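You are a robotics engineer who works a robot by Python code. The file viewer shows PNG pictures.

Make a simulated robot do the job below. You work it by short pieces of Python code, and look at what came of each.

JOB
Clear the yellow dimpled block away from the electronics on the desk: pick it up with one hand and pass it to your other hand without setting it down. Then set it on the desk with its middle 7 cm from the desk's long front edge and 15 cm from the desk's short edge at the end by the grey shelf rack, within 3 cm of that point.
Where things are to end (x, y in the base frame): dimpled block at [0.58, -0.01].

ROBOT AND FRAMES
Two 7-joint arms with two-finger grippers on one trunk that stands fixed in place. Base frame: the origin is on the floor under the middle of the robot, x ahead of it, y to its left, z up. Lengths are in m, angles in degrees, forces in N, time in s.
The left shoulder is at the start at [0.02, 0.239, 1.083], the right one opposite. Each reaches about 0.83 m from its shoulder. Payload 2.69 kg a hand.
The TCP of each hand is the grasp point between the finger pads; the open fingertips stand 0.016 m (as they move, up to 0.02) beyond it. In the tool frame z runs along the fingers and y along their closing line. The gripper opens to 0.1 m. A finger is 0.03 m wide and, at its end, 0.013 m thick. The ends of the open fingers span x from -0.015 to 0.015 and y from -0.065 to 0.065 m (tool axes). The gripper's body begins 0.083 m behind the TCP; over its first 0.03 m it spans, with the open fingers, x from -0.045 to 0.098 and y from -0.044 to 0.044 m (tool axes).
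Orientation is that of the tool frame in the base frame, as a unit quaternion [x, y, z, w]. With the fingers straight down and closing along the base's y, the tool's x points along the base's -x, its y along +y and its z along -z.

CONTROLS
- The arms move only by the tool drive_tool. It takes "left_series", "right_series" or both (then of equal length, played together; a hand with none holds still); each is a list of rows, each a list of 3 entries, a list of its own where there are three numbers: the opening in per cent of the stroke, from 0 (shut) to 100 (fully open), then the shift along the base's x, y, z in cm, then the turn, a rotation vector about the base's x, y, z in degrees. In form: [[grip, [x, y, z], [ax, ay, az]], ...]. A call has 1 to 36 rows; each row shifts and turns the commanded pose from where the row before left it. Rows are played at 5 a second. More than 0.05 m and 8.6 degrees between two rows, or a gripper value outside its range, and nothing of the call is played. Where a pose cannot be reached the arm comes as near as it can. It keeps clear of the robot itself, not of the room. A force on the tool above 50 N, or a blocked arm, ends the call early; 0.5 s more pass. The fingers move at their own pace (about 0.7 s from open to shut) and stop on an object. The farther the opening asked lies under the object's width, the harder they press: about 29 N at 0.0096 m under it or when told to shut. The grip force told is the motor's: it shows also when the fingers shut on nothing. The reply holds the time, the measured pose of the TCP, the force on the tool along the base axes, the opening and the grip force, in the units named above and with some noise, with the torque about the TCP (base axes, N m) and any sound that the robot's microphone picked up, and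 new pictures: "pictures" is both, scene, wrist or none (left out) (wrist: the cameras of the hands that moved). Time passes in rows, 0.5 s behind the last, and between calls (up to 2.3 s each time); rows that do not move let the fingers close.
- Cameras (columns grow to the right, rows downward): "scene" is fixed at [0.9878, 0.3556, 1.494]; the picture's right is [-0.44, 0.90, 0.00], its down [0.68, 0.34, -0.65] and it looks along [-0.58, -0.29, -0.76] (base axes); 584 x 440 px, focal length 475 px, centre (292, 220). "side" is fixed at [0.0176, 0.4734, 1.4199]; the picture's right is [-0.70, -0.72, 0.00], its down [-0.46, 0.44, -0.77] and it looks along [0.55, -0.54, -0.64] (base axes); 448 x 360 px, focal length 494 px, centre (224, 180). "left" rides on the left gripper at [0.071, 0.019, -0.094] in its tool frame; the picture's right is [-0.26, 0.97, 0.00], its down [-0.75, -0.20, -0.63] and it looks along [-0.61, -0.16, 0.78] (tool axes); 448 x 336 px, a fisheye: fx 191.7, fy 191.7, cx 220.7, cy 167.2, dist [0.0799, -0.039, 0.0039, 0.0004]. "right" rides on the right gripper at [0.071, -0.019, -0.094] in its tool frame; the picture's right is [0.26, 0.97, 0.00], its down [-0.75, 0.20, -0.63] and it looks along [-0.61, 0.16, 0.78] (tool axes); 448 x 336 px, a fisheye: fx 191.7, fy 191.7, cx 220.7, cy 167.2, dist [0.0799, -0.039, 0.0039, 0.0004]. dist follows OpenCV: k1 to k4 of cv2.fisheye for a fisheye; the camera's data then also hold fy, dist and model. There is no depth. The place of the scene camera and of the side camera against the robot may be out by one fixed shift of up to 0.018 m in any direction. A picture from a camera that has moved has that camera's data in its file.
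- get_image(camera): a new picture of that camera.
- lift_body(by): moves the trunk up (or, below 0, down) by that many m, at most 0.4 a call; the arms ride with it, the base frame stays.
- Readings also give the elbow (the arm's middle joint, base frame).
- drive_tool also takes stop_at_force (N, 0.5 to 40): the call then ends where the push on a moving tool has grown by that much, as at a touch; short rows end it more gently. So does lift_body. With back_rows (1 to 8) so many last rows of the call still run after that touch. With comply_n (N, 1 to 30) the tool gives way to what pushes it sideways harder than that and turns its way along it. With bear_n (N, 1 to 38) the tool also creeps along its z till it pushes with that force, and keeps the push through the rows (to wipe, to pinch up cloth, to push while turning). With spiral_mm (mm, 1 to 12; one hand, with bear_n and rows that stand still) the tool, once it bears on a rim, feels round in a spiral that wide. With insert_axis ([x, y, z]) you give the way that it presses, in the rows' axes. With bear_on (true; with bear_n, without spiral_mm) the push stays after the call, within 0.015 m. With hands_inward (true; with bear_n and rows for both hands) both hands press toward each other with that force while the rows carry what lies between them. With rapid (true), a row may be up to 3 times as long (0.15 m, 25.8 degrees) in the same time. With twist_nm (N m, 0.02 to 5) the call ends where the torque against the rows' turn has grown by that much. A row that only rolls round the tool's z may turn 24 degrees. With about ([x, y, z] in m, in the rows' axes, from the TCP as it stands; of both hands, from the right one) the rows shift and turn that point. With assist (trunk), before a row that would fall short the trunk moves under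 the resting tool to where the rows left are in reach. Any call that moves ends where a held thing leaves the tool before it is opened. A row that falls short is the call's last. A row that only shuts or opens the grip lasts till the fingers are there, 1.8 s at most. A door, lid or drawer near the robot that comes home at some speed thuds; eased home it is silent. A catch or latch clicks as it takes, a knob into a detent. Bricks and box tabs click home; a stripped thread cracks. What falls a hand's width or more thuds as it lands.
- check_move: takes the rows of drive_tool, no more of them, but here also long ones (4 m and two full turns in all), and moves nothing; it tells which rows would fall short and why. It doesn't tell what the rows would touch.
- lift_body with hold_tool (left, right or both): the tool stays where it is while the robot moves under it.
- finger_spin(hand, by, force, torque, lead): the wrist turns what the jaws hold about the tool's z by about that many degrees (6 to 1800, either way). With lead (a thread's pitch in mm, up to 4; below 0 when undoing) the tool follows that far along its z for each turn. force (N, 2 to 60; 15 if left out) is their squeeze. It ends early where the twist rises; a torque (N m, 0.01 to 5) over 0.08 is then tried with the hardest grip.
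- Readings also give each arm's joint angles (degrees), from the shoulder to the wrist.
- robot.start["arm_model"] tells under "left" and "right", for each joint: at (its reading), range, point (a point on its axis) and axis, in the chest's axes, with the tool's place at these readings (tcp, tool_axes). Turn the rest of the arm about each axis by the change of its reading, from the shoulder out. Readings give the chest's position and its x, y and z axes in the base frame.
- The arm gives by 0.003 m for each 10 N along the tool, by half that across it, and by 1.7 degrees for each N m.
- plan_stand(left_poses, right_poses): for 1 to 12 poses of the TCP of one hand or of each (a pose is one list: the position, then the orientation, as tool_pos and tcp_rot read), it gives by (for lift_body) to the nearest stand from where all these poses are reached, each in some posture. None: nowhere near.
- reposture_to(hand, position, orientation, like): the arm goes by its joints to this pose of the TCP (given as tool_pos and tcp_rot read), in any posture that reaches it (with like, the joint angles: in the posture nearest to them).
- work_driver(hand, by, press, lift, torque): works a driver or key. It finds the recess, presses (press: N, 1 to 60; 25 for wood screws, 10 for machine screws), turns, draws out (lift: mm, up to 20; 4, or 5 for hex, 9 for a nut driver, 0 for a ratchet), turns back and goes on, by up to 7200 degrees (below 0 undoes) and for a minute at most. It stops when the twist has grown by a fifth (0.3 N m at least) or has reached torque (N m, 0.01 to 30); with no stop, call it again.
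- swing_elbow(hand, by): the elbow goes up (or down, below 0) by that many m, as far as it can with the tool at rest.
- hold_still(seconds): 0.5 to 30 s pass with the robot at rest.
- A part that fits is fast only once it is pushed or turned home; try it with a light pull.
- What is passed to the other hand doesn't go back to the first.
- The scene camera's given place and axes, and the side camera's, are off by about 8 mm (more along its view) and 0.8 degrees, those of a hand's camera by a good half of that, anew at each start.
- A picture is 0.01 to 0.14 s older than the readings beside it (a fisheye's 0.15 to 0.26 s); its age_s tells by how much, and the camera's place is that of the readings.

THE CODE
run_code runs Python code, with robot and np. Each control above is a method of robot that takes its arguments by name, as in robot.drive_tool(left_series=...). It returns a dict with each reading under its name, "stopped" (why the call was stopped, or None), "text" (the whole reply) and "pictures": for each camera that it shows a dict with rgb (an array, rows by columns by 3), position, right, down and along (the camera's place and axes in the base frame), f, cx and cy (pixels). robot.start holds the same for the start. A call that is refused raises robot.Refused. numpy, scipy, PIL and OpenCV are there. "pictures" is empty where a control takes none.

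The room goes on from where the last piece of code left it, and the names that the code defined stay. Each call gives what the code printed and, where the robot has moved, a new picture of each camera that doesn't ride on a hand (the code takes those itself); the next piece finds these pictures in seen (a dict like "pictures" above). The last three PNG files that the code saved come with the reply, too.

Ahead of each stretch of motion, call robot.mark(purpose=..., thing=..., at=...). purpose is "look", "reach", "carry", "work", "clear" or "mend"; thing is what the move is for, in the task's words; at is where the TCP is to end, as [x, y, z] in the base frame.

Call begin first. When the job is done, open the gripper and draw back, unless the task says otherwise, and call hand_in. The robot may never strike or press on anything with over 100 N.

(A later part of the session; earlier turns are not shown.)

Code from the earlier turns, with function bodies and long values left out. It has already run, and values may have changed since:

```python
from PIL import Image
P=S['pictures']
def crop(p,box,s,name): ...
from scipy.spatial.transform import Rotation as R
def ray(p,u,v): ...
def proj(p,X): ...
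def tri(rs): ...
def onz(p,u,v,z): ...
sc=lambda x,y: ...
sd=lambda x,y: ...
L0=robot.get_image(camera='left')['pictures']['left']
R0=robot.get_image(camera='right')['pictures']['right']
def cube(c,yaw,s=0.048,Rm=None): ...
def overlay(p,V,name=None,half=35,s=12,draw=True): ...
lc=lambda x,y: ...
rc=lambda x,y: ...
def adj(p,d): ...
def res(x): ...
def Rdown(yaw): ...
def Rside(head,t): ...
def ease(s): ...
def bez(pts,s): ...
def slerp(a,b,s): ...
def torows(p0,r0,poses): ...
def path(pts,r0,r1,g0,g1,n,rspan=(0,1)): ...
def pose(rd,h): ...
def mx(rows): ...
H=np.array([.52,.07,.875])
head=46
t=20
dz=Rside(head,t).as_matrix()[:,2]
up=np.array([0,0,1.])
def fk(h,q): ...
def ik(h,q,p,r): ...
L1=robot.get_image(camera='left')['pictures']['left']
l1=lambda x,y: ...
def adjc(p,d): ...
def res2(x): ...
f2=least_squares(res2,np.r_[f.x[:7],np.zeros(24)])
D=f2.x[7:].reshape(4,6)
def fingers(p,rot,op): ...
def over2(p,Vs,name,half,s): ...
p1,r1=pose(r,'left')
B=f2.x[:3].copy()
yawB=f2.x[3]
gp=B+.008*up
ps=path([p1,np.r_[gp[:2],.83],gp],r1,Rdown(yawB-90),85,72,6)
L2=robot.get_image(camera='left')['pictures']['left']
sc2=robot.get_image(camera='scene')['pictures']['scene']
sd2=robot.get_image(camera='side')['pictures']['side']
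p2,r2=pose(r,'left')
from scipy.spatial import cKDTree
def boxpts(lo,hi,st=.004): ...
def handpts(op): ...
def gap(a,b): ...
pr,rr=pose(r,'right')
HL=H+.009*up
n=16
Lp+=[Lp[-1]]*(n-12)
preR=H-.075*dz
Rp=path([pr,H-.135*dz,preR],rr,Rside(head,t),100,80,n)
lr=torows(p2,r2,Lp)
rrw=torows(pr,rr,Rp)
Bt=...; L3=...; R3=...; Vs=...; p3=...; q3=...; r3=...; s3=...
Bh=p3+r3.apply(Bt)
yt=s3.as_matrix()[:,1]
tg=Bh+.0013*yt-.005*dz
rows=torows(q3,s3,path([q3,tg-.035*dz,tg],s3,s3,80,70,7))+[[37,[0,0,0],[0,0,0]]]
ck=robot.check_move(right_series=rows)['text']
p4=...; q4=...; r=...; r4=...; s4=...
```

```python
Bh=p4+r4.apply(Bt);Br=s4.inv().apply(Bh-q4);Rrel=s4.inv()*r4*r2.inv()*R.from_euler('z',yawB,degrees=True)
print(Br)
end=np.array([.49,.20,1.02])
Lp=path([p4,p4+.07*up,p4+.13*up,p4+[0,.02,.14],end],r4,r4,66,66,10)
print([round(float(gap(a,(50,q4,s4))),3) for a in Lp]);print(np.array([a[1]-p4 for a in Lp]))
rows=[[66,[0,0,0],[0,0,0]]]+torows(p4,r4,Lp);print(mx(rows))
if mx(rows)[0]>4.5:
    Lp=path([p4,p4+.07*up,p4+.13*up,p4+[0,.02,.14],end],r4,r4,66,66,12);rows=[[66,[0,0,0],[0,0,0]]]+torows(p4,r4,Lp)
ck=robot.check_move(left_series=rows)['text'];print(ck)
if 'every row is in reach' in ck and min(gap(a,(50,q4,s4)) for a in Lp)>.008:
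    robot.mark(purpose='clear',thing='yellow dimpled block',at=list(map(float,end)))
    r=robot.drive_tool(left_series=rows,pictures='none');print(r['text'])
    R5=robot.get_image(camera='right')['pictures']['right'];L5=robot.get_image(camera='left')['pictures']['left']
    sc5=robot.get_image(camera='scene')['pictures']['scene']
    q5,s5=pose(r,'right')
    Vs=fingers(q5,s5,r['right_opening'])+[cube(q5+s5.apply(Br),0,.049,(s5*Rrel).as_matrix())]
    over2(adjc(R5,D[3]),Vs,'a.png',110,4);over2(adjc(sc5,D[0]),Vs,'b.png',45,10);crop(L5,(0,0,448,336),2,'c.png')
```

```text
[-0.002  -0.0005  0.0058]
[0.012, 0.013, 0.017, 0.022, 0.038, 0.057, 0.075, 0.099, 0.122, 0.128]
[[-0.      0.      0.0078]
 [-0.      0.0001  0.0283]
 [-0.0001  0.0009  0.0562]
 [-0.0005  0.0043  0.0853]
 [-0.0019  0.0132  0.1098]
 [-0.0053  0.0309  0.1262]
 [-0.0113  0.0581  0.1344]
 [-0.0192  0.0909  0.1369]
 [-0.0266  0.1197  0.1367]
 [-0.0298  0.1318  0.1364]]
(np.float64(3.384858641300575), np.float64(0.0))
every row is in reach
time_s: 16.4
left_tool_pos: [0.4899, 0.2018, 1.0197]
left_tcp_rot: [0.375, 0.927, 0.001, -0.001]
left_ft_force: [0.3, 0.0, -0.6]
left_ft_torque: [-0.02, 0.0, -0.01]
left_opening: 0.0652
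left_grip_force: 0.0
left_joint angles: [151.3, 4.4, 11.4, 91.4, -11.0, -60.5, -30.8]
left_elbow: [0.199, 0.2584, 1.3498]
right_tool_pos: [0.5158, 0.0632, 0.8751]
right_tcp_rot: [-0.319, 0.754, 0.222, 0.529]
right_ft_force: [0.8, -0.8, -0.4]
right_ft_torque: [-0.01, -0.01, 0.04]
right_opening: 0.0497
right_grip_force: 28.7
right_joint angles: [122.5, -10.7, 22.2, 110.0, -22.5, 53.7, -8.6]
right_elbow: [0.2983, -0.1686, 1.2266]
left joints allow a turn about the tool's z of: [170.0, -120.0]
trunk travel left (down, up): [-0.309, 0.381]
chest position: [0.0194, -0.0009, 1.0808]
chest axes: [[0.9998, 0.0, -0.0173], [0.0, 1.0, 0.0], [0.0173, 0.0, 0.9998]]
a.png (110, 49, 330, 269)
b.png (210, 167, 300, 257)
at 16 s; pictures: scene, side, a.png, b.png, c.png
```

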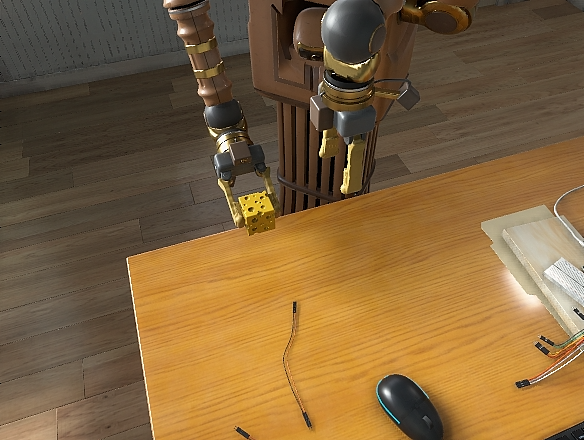

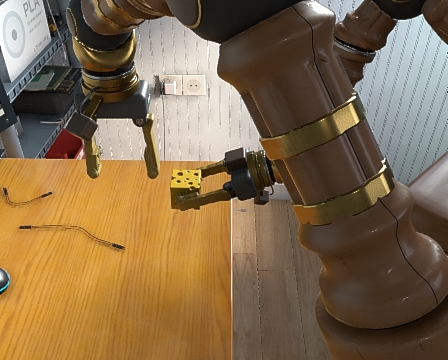

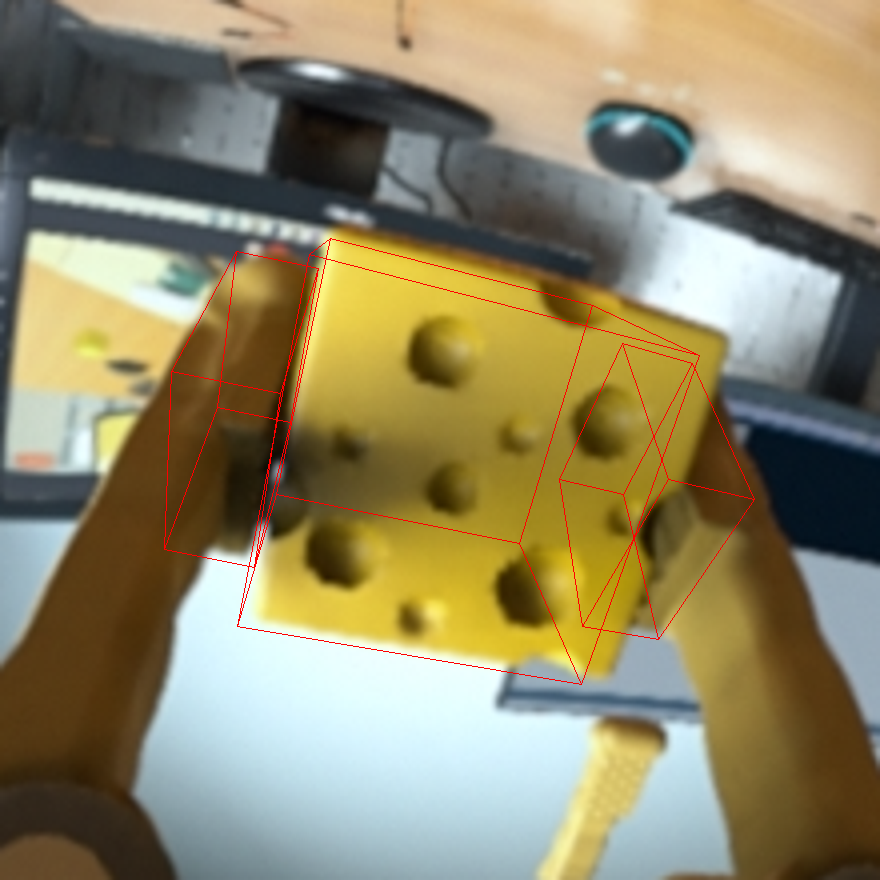

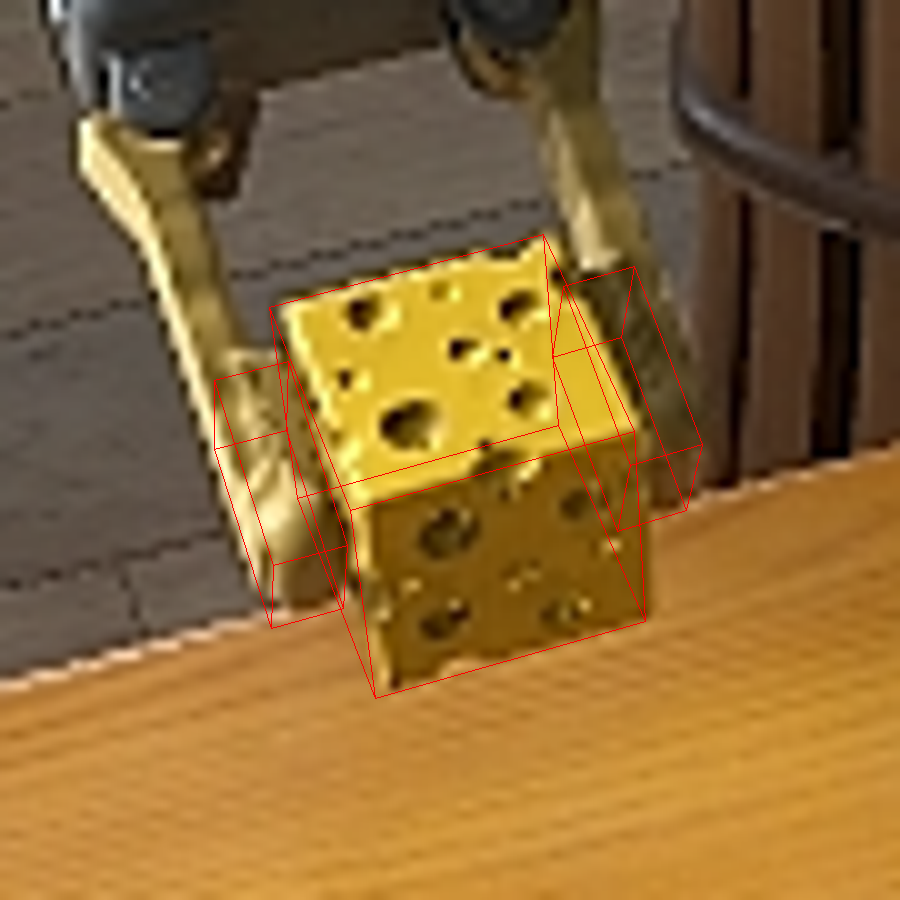

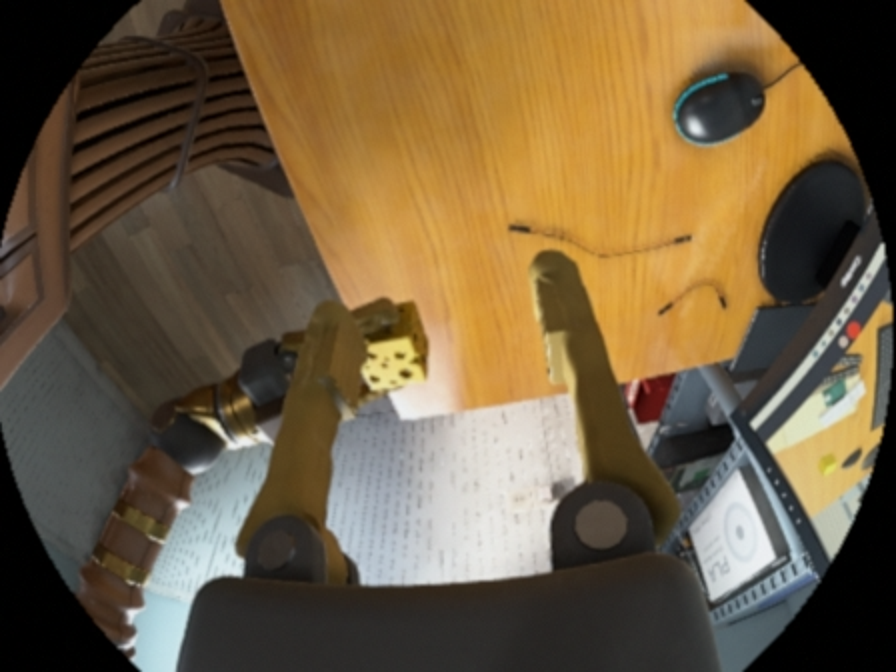

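```python
zd=B[2]-.0242
cs,cd,cr=adjc(P['scene'],D[0]),adjc(P['side'],D[1]),adjc(R0,D[3])
c0=np.array([f2.x[5],f2.x[6],zd])
e1=onz(cs,583,137,zd)-c0;e1/=np.linalg.norm(e1);e2=np.array([e1[1],-e1[0],0])
print('goal by edges',c0+.15*e1+.07*e2,e1,e2)
hh,er=tri([ray(cr,(1412-896)/2,147/2),ray(cd,243,210)]);print('handle',hh,er,(hh-c0)@e1,(hh-c0)@e2)
G=np.array([.578,-.008,B[2]])
hd=np.degrees(np.arctan2(e2[1],e2[0]))
RG=R.from_euler('z',hd,degrees=True)*Rrel.inv()
print(hd,(RG*s5.inv()).as_rotvec(degrees=True))
TG=G-RG.apply(Br);print(TG)
hp=handpts(.05);W=RG.apply(hp)+TG
u=(W-c0)@e2;w=W[:,2]-zd
d=np.hypot(np.maximum(-u,0),np.maximum(w,0))
print('body gap',d[hp[:,2]<-.07].min(),'finger gap',d[hp[:,2]>-.07].min(),'lowest',W[:,2].min())
Rp=path([q5,np.r_[TG[:2],q5[2]-.01],TG+.008*up],s5,RG,37,37,10)
rows=torows(q5,s5,Rp);print(mx(rows))
print(robot.check_move(right_series=rows+[[37,[0,0,-1.3],[0,0,0]]])['text'])
```

```text
goal by edges [ 0.5764 -0.005   0.7523] [-0.6977  0.7164  0.    ] [0.7164 0.6977 0.    ]
handle [ 0.4985 -0.0618  0.7536] [np.float64(0.0026389223254582304), np.float64(0.0026389223254580296)] 0.1637579482202675 -0.025453392365454002
44.241054845686946 [-0.3885  0.1176 -1.0617]
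[ 0.5733 -0.0119  0.7766]
body gap 0.032414608714297986 finger gap 0.0030565045568633487 lowest 0.7133088738424347
(np.float64(2.0148672405718915), np.float64(0.16822287110808298))
every row is in reach
at 16 s; pictures: scene, side
```

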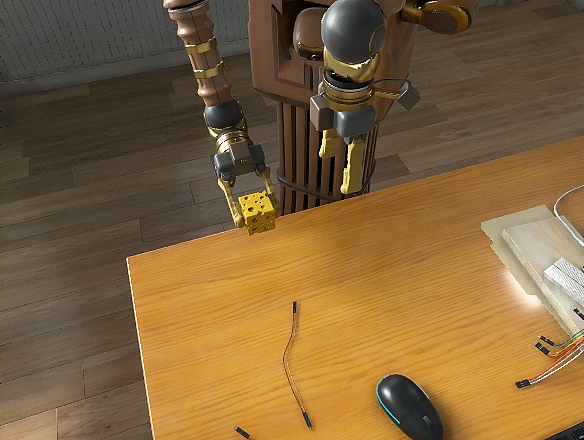

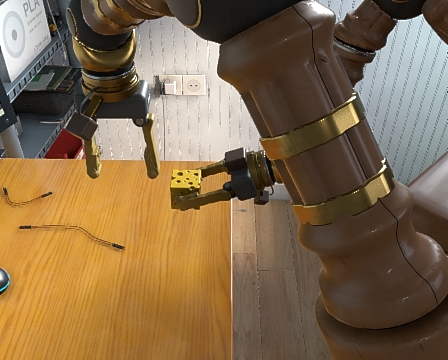

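```python
crop(R0,(180,20,330,140),7,'a.png');crop(P['side'],(215,150,285,290),8,'b.png')
for e in (0,-.01,-.02,.01):
    o,dd=ray(cd,244,210.5);k=(e-(o-c0)@e2)/(dd@e2);X=o+k*dd;print(e,X,(X-c0)@e1,proj(cr,X))
for z in(.7,.65,.6,.55,.5,.4,.3,0):
    X=onz(cd,244,210.5,z);print(z,(X-c0)@e1,(X-c0)@e2,proj(cr,X))
print(proj(adjc(L1,D[2]),hh),proj(adjc(L3,D[2]),hh),proj(adjc(L0,D[2]),hh),proj(cs,hh))
Image.fromarray(np.hstack([R3['rgb'],L3['rgb']])).resize((1792,672),Image.BICUBIC).save('c.png')
```

```text
0 [0.0736 0.411  1.3383] 0.7988920337051908 [[625.4574 150.2305]]
-0.01 [0.2437 0.222  1.1043] 0.544781860276981 [[543.9535  99.1657]]
-0.02 [0.4138 0.033  0.8704] 0.290671686848771 [[351.5635  63.6865]]
0.01 [-0.0965  0.6     1.5722] 1.0530022071334009 [[672.7098 184.527 ]]
0.7 0.10562005588443966 -0.02728233854110574 [[229.9437  80.8925]]
0.65 0.05131155019923838 -0.029419541666526643 [[209.4495  85.727 ]]
0.6 -0.002996955485962988 -0.03155674479194746 [[193.322   89.9017]]
0.55 -0.05730546117116428 -0.03369394791736836 [[180.4397  93.4737]]
0.5 -0.11161396685636564 -0.035831151042789326 [[169.9862  96.5302]]
0.4 -0.22023097822676838 -0.04010555729363096 [[154.1821 101.428 ]]
0.3 -0.3288479895971708 -0.04437996354447276 [[142.8946 105.1374]]
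0 -0.6546990237083786 -0.05720318229699823 [[122.8329 112.1899]]
[[221.836  226.8699]] [[166.5233 165.9267]] [[112.0631 152.5258]] [[207.9899 225.3729]]
at 16 s; pictures: a.png, b.png, c.png
```

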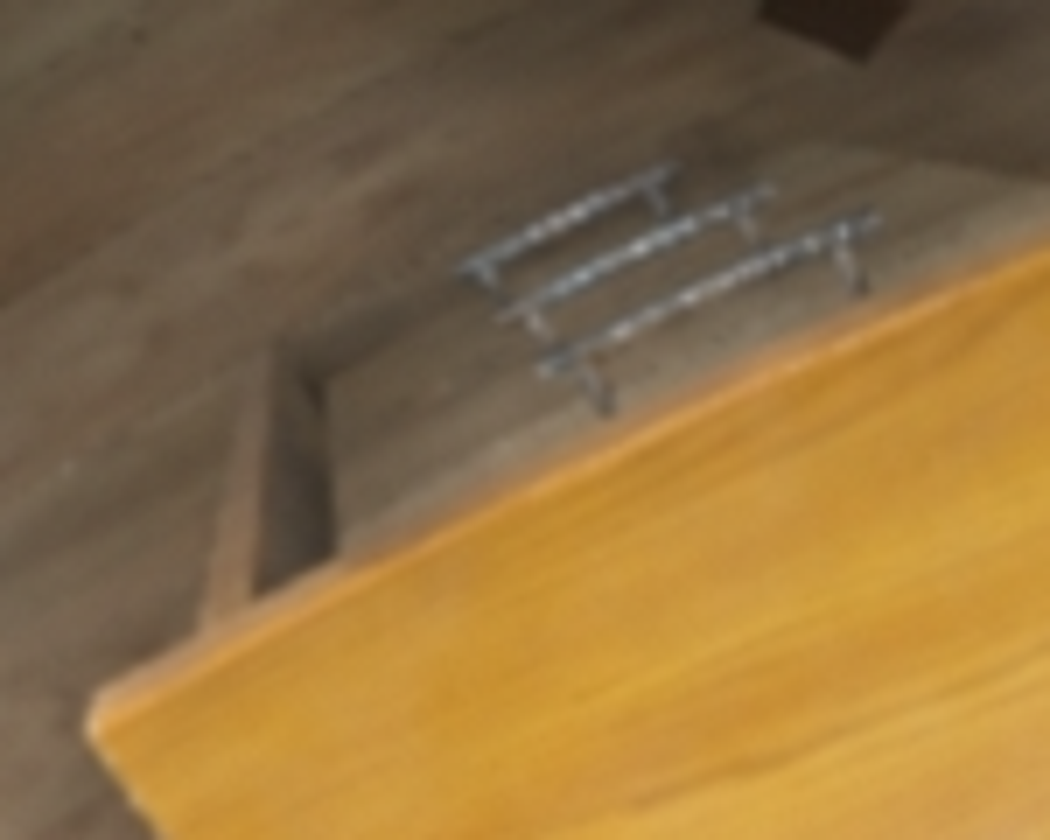

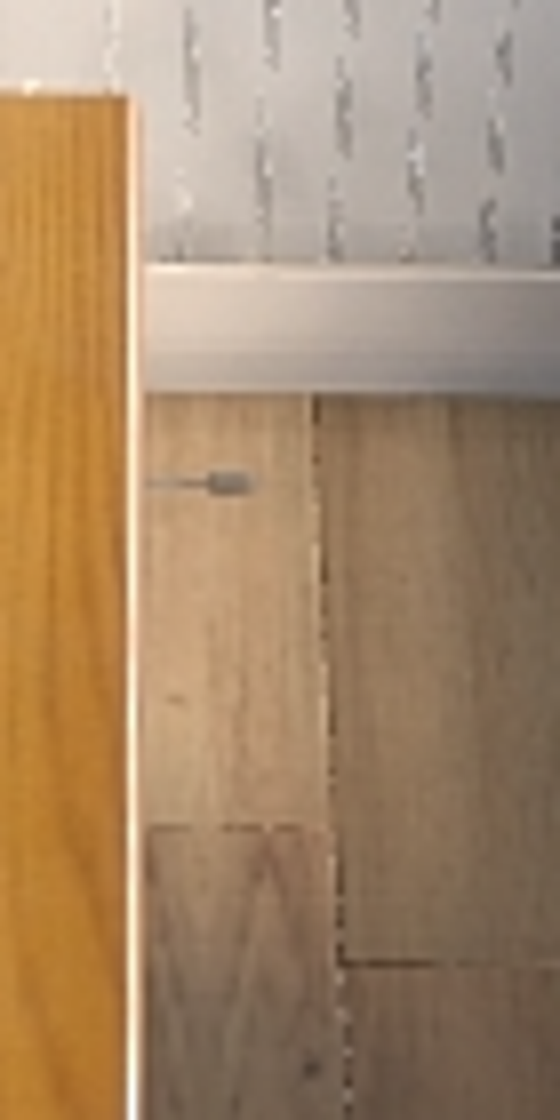

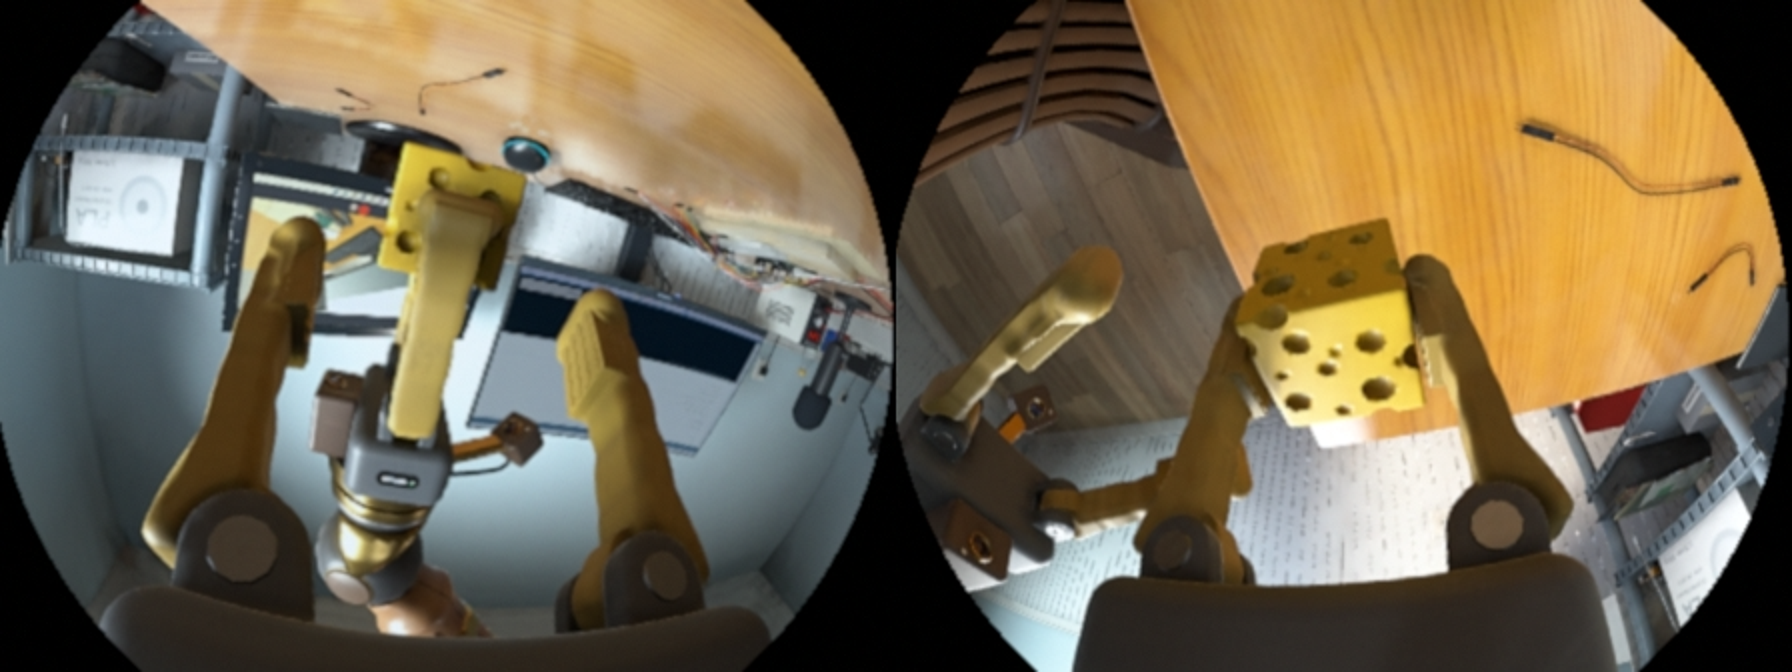

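```python
robot.mark(purpose='carry',thing='yellow dimpled block',at=list(map(float,TG)))
r=robot.drive_tool(right_series=rows,pictures='none');print(r['stopped'],r['right_tool_pos'],r['right_ft_force'],r['right_opening'])
if r['stopped'] is None and np.linalg.norm(r['right_ft_force'])<3:
    q6,s6=pose(r,'right')
    dn=TG-.004*up-q6
    r=robot.drive_tool(right_series=[[37,list(map(float,dn*100/6)),[0,0,0]]]*6,stop_at_force=3,pictures='none')
print(r['text'])
R6=robot.get_image(camera='right')['pictures']['right'];sc6=robot.get_image(camera='scene')['pictures']['scene'];sd6=robot.get_image(camera='side')['pictures']['side']
crop(R6,(0,0,448,336),2,'a.png');crop(sc6,(160,190,260,290),9,'b.png');crop(sd6,(150,140,280,240),7,'c.png')
```

```text
None [0.5747, -0.0117, 0.7849] [-0.4, 0.1, -0.5] 0.0497
time_s: 20.7
left_tool_pos: [0.4899, 0.2004, 1.0196]
left_tcp_rot: [0.375, 0.927, 0.001, -0.001]
left_ft_force: [-0.5, 0.0, 0.5]
left_ft_torque: [0.02, -0.02, -0.02]
left_opening: 0.0652
left_grip_force: 0.1
left_joint angles: [151.3, 4.4, 11.4, 91.6, -11.0, -60.4, -30.7]
left_elbow: [0.199, 0.2584, 1.3498]
right_tool_pos: [0.5738, -0.011, 0.7762]
right_tcp_rot: [-0.315, 0.757, 0.217, 0.53]
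right_ft_force: [-0.1, 0.2, 0.5]
right_ft_torque: [-0.02, 0.02, 0.03]
right_opening: 0.0497
right_grip_force: 28.7
right_joint angles: [104.0, -2.0, 14.2, 92.5, -39.0, 53.0, -4.3]
right_elbow: [0.3398, -0.2223, 1.1305]
right joints allow a turn about the tool's z of: [360.0, -60.0]
trunk travel left (down, up): [-0.309, 0.381]
chest position: [0.0193, -0.0009, 1.0808]
chest axes: [[0.9999, 0.0, -0.0172], [0.0, 1.0, 0.0], [0.0172, 0.0, 0.9999]]
stopped in row 6 (right hand): the force on the tool changed by as much as was asked; the commanded pose now lies on the row's line, as far along as the tool got
at 21 s; pictures: scene, side, a.png, b.png, c.png
```

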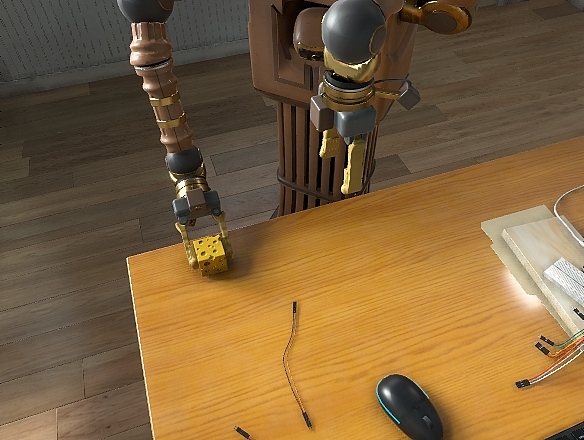

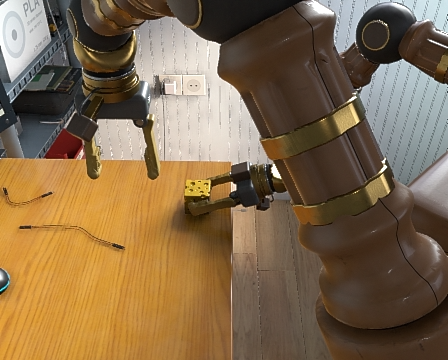

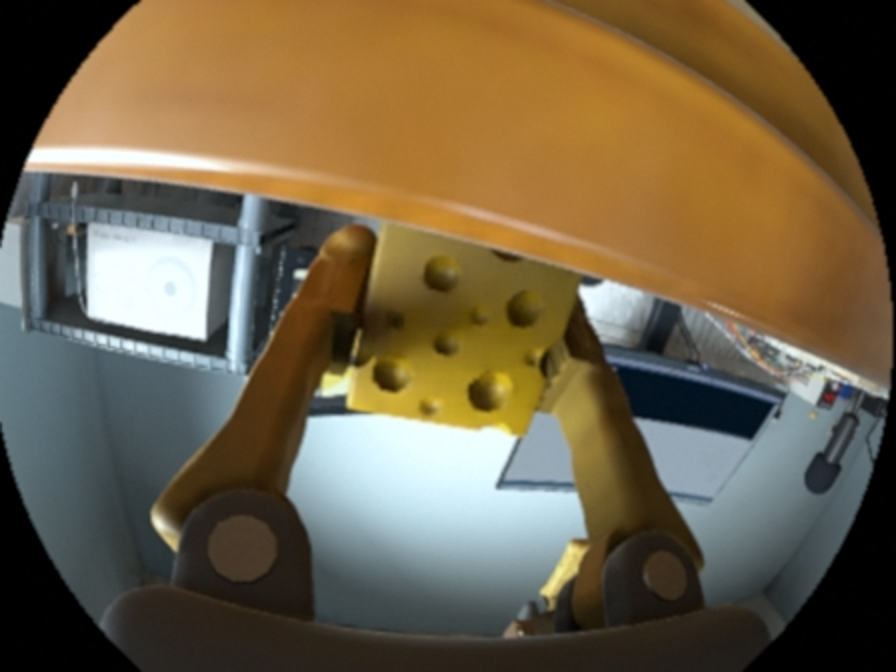

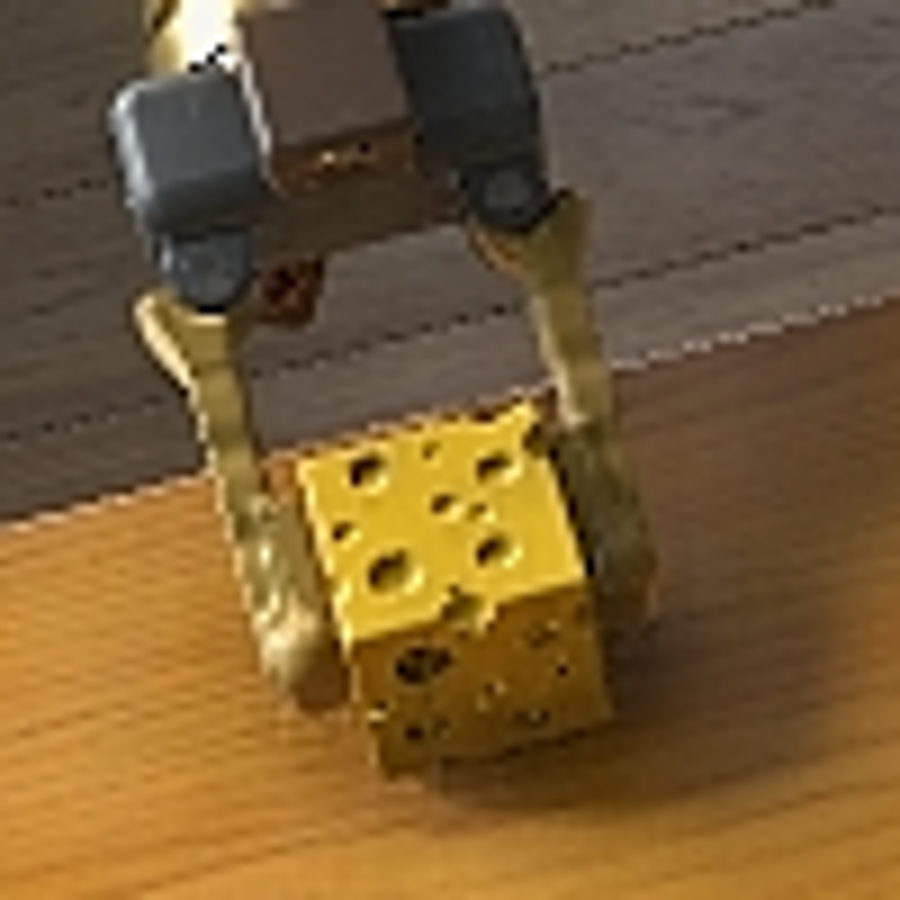

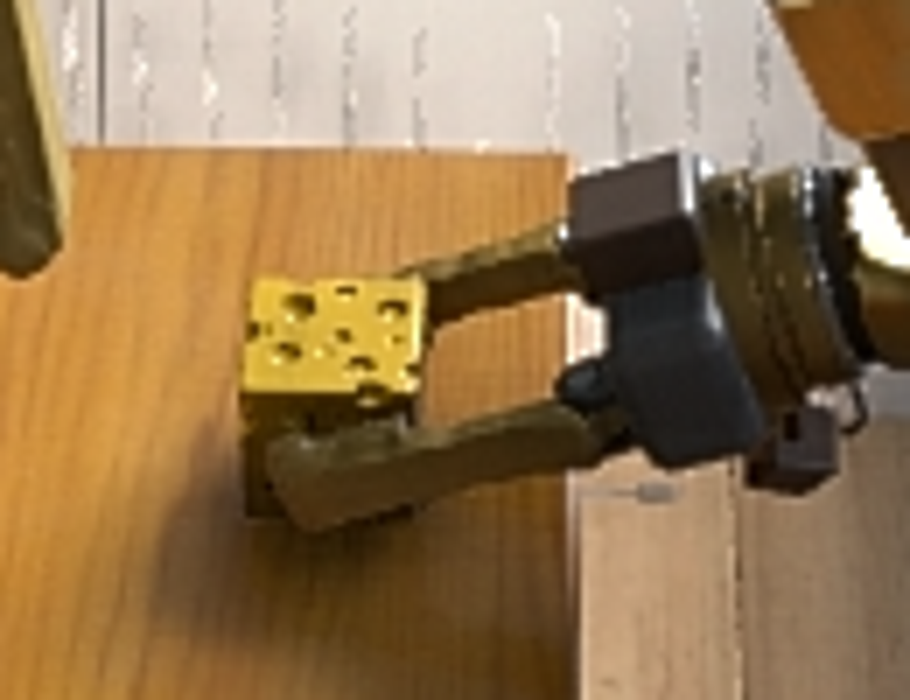

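```python
q7,s7=pose(r,'right');z7=s7.as_matrix()[:,2]
end=q7-.07*z7+.10*up
rows=[[80,[0,0,0],[0,0,0]]]+torows(q7,s7,path([q7,q7-.04*z7+.03*up,end],s7,s7,80,80,8))
ck=robot.check_move(right_series=rows)['text'];print(ck,mx(rows))
robot.mark(purpose='clear',thing='yellow dimpled block',at=list(map(float,end)))
r=robot.drive_tool(right_series=rows,pictures='none');print(r['text'])
sc8=robot.get_image(camera='scene')['pictures']['scene'];sd8=robot.get_image(camera='side')['pictures']['side']
Vs=[cube(np.array([.58,-.01,B[2]]),hd,.0484)]
over2(adjc(sc8,D[0]),Vs,'a.png',40,10);over2(adjc(sd8,D[1]),Vs,'b.png',40,10)
```

```text
every row is in reach (np.float64(2.6735406054812345), np.float64(3.1805546814635168e-15))
time_s: 23.2
left_tool_pos: [0.4899, 0.2004, 1.0196]
left_tcp_rot: [0.375, 0.927, 0.001, -0.001]
left_ft_force: [0.4, 0.0, -0.4]
left_ft_torque: [0.01, 0.02, 0.0]
left_opening: 0.0652
left_grip_force: 0.1
left_joint angles: [151.3, 4.4, 11.4, 91.6, -11.0, -60.4, -30.7]
left_elbow: [0.199, 0.2584, 1.3498]
right_tool_pos: [0.5273, -0.0573, 0.9003]
right_tcp_rot: [-0.314, 0.758, 0.216, 0.529]
right_ft_force: [-0.4, -0.2, -0.4]
right_ft_torque: [0.01, -0.03, 0.01]
right_opening: 0.0796
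right_grip_force: 0.1
right_joint angles: [128.0, 5.4, 12.4, 117.8, -40.9, 53.5, -4.0]
right_elbow: [0.2883, -0.2629, 1.2548]
right joints allow a turn about the tool's z of: [350.0, -60.0]
trunk travel left (down, up): [-0.309, 0.381]
chest position: [0.0193, -0.0009, 1.0808]
chest axes: [[0.9999, 0.0, -0.0173], [0.0, 1.0, 0.0], [0.0173, 0.0, 0.9999]]
a.png (167, 217, 247, 297)
b.png (157, 154, 237, 234)
at 23 s; pictures: scene, side, a.png, b.png
```

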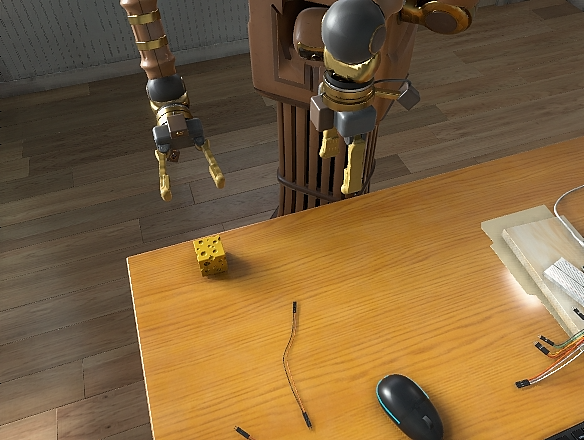

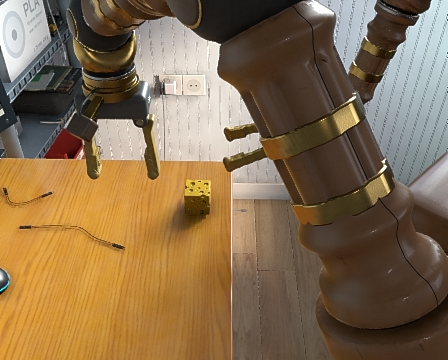

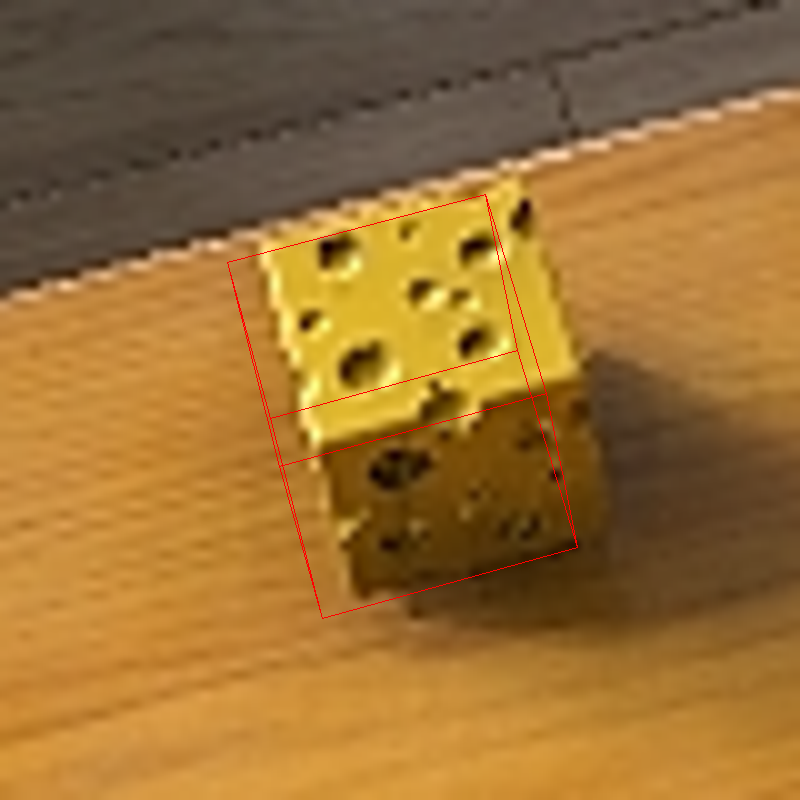

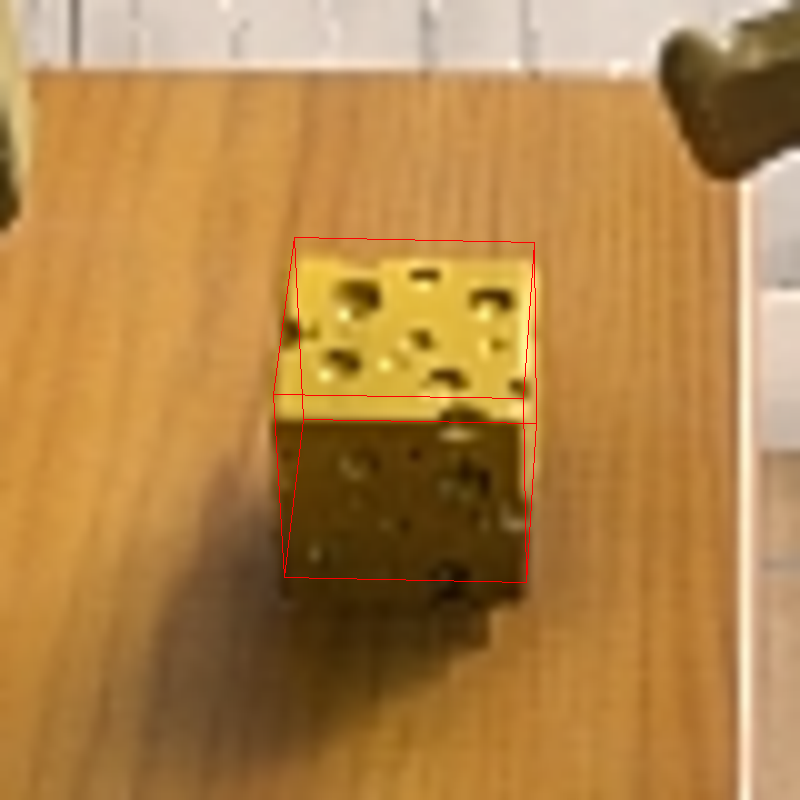

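```python
a=lambda x,y:(167+x/10-.5,217+y/10-.5);b=lambda x,y:(157+x/10-.5,154+y/10-.5)
C=np.mean([tri([ray(cs,*a(*u)),ray(cd,*b(*v))])[0] for u,v in [((260,245),(533,262)),((518,180),(523,422)),((582,378),(274,419)),((315,447),(294,257))]],0)
print('top centre',C,'from front edge',(C-c0)@e2,'from short edge',(C-c0)@e1,'off goal',np.linalg.norm(C[:2]-[.58,-.01]))
```

```text
top centre [ 0.5747 -0.0056  0.8012] from front edge 0.06833653569352637 from short edge 0.15083368338517444 off goal 0.006913126586295037
at 23 s; pictures: none, as the robot has not moved
```

Request:
hand_in()

```text
Handed in.
```

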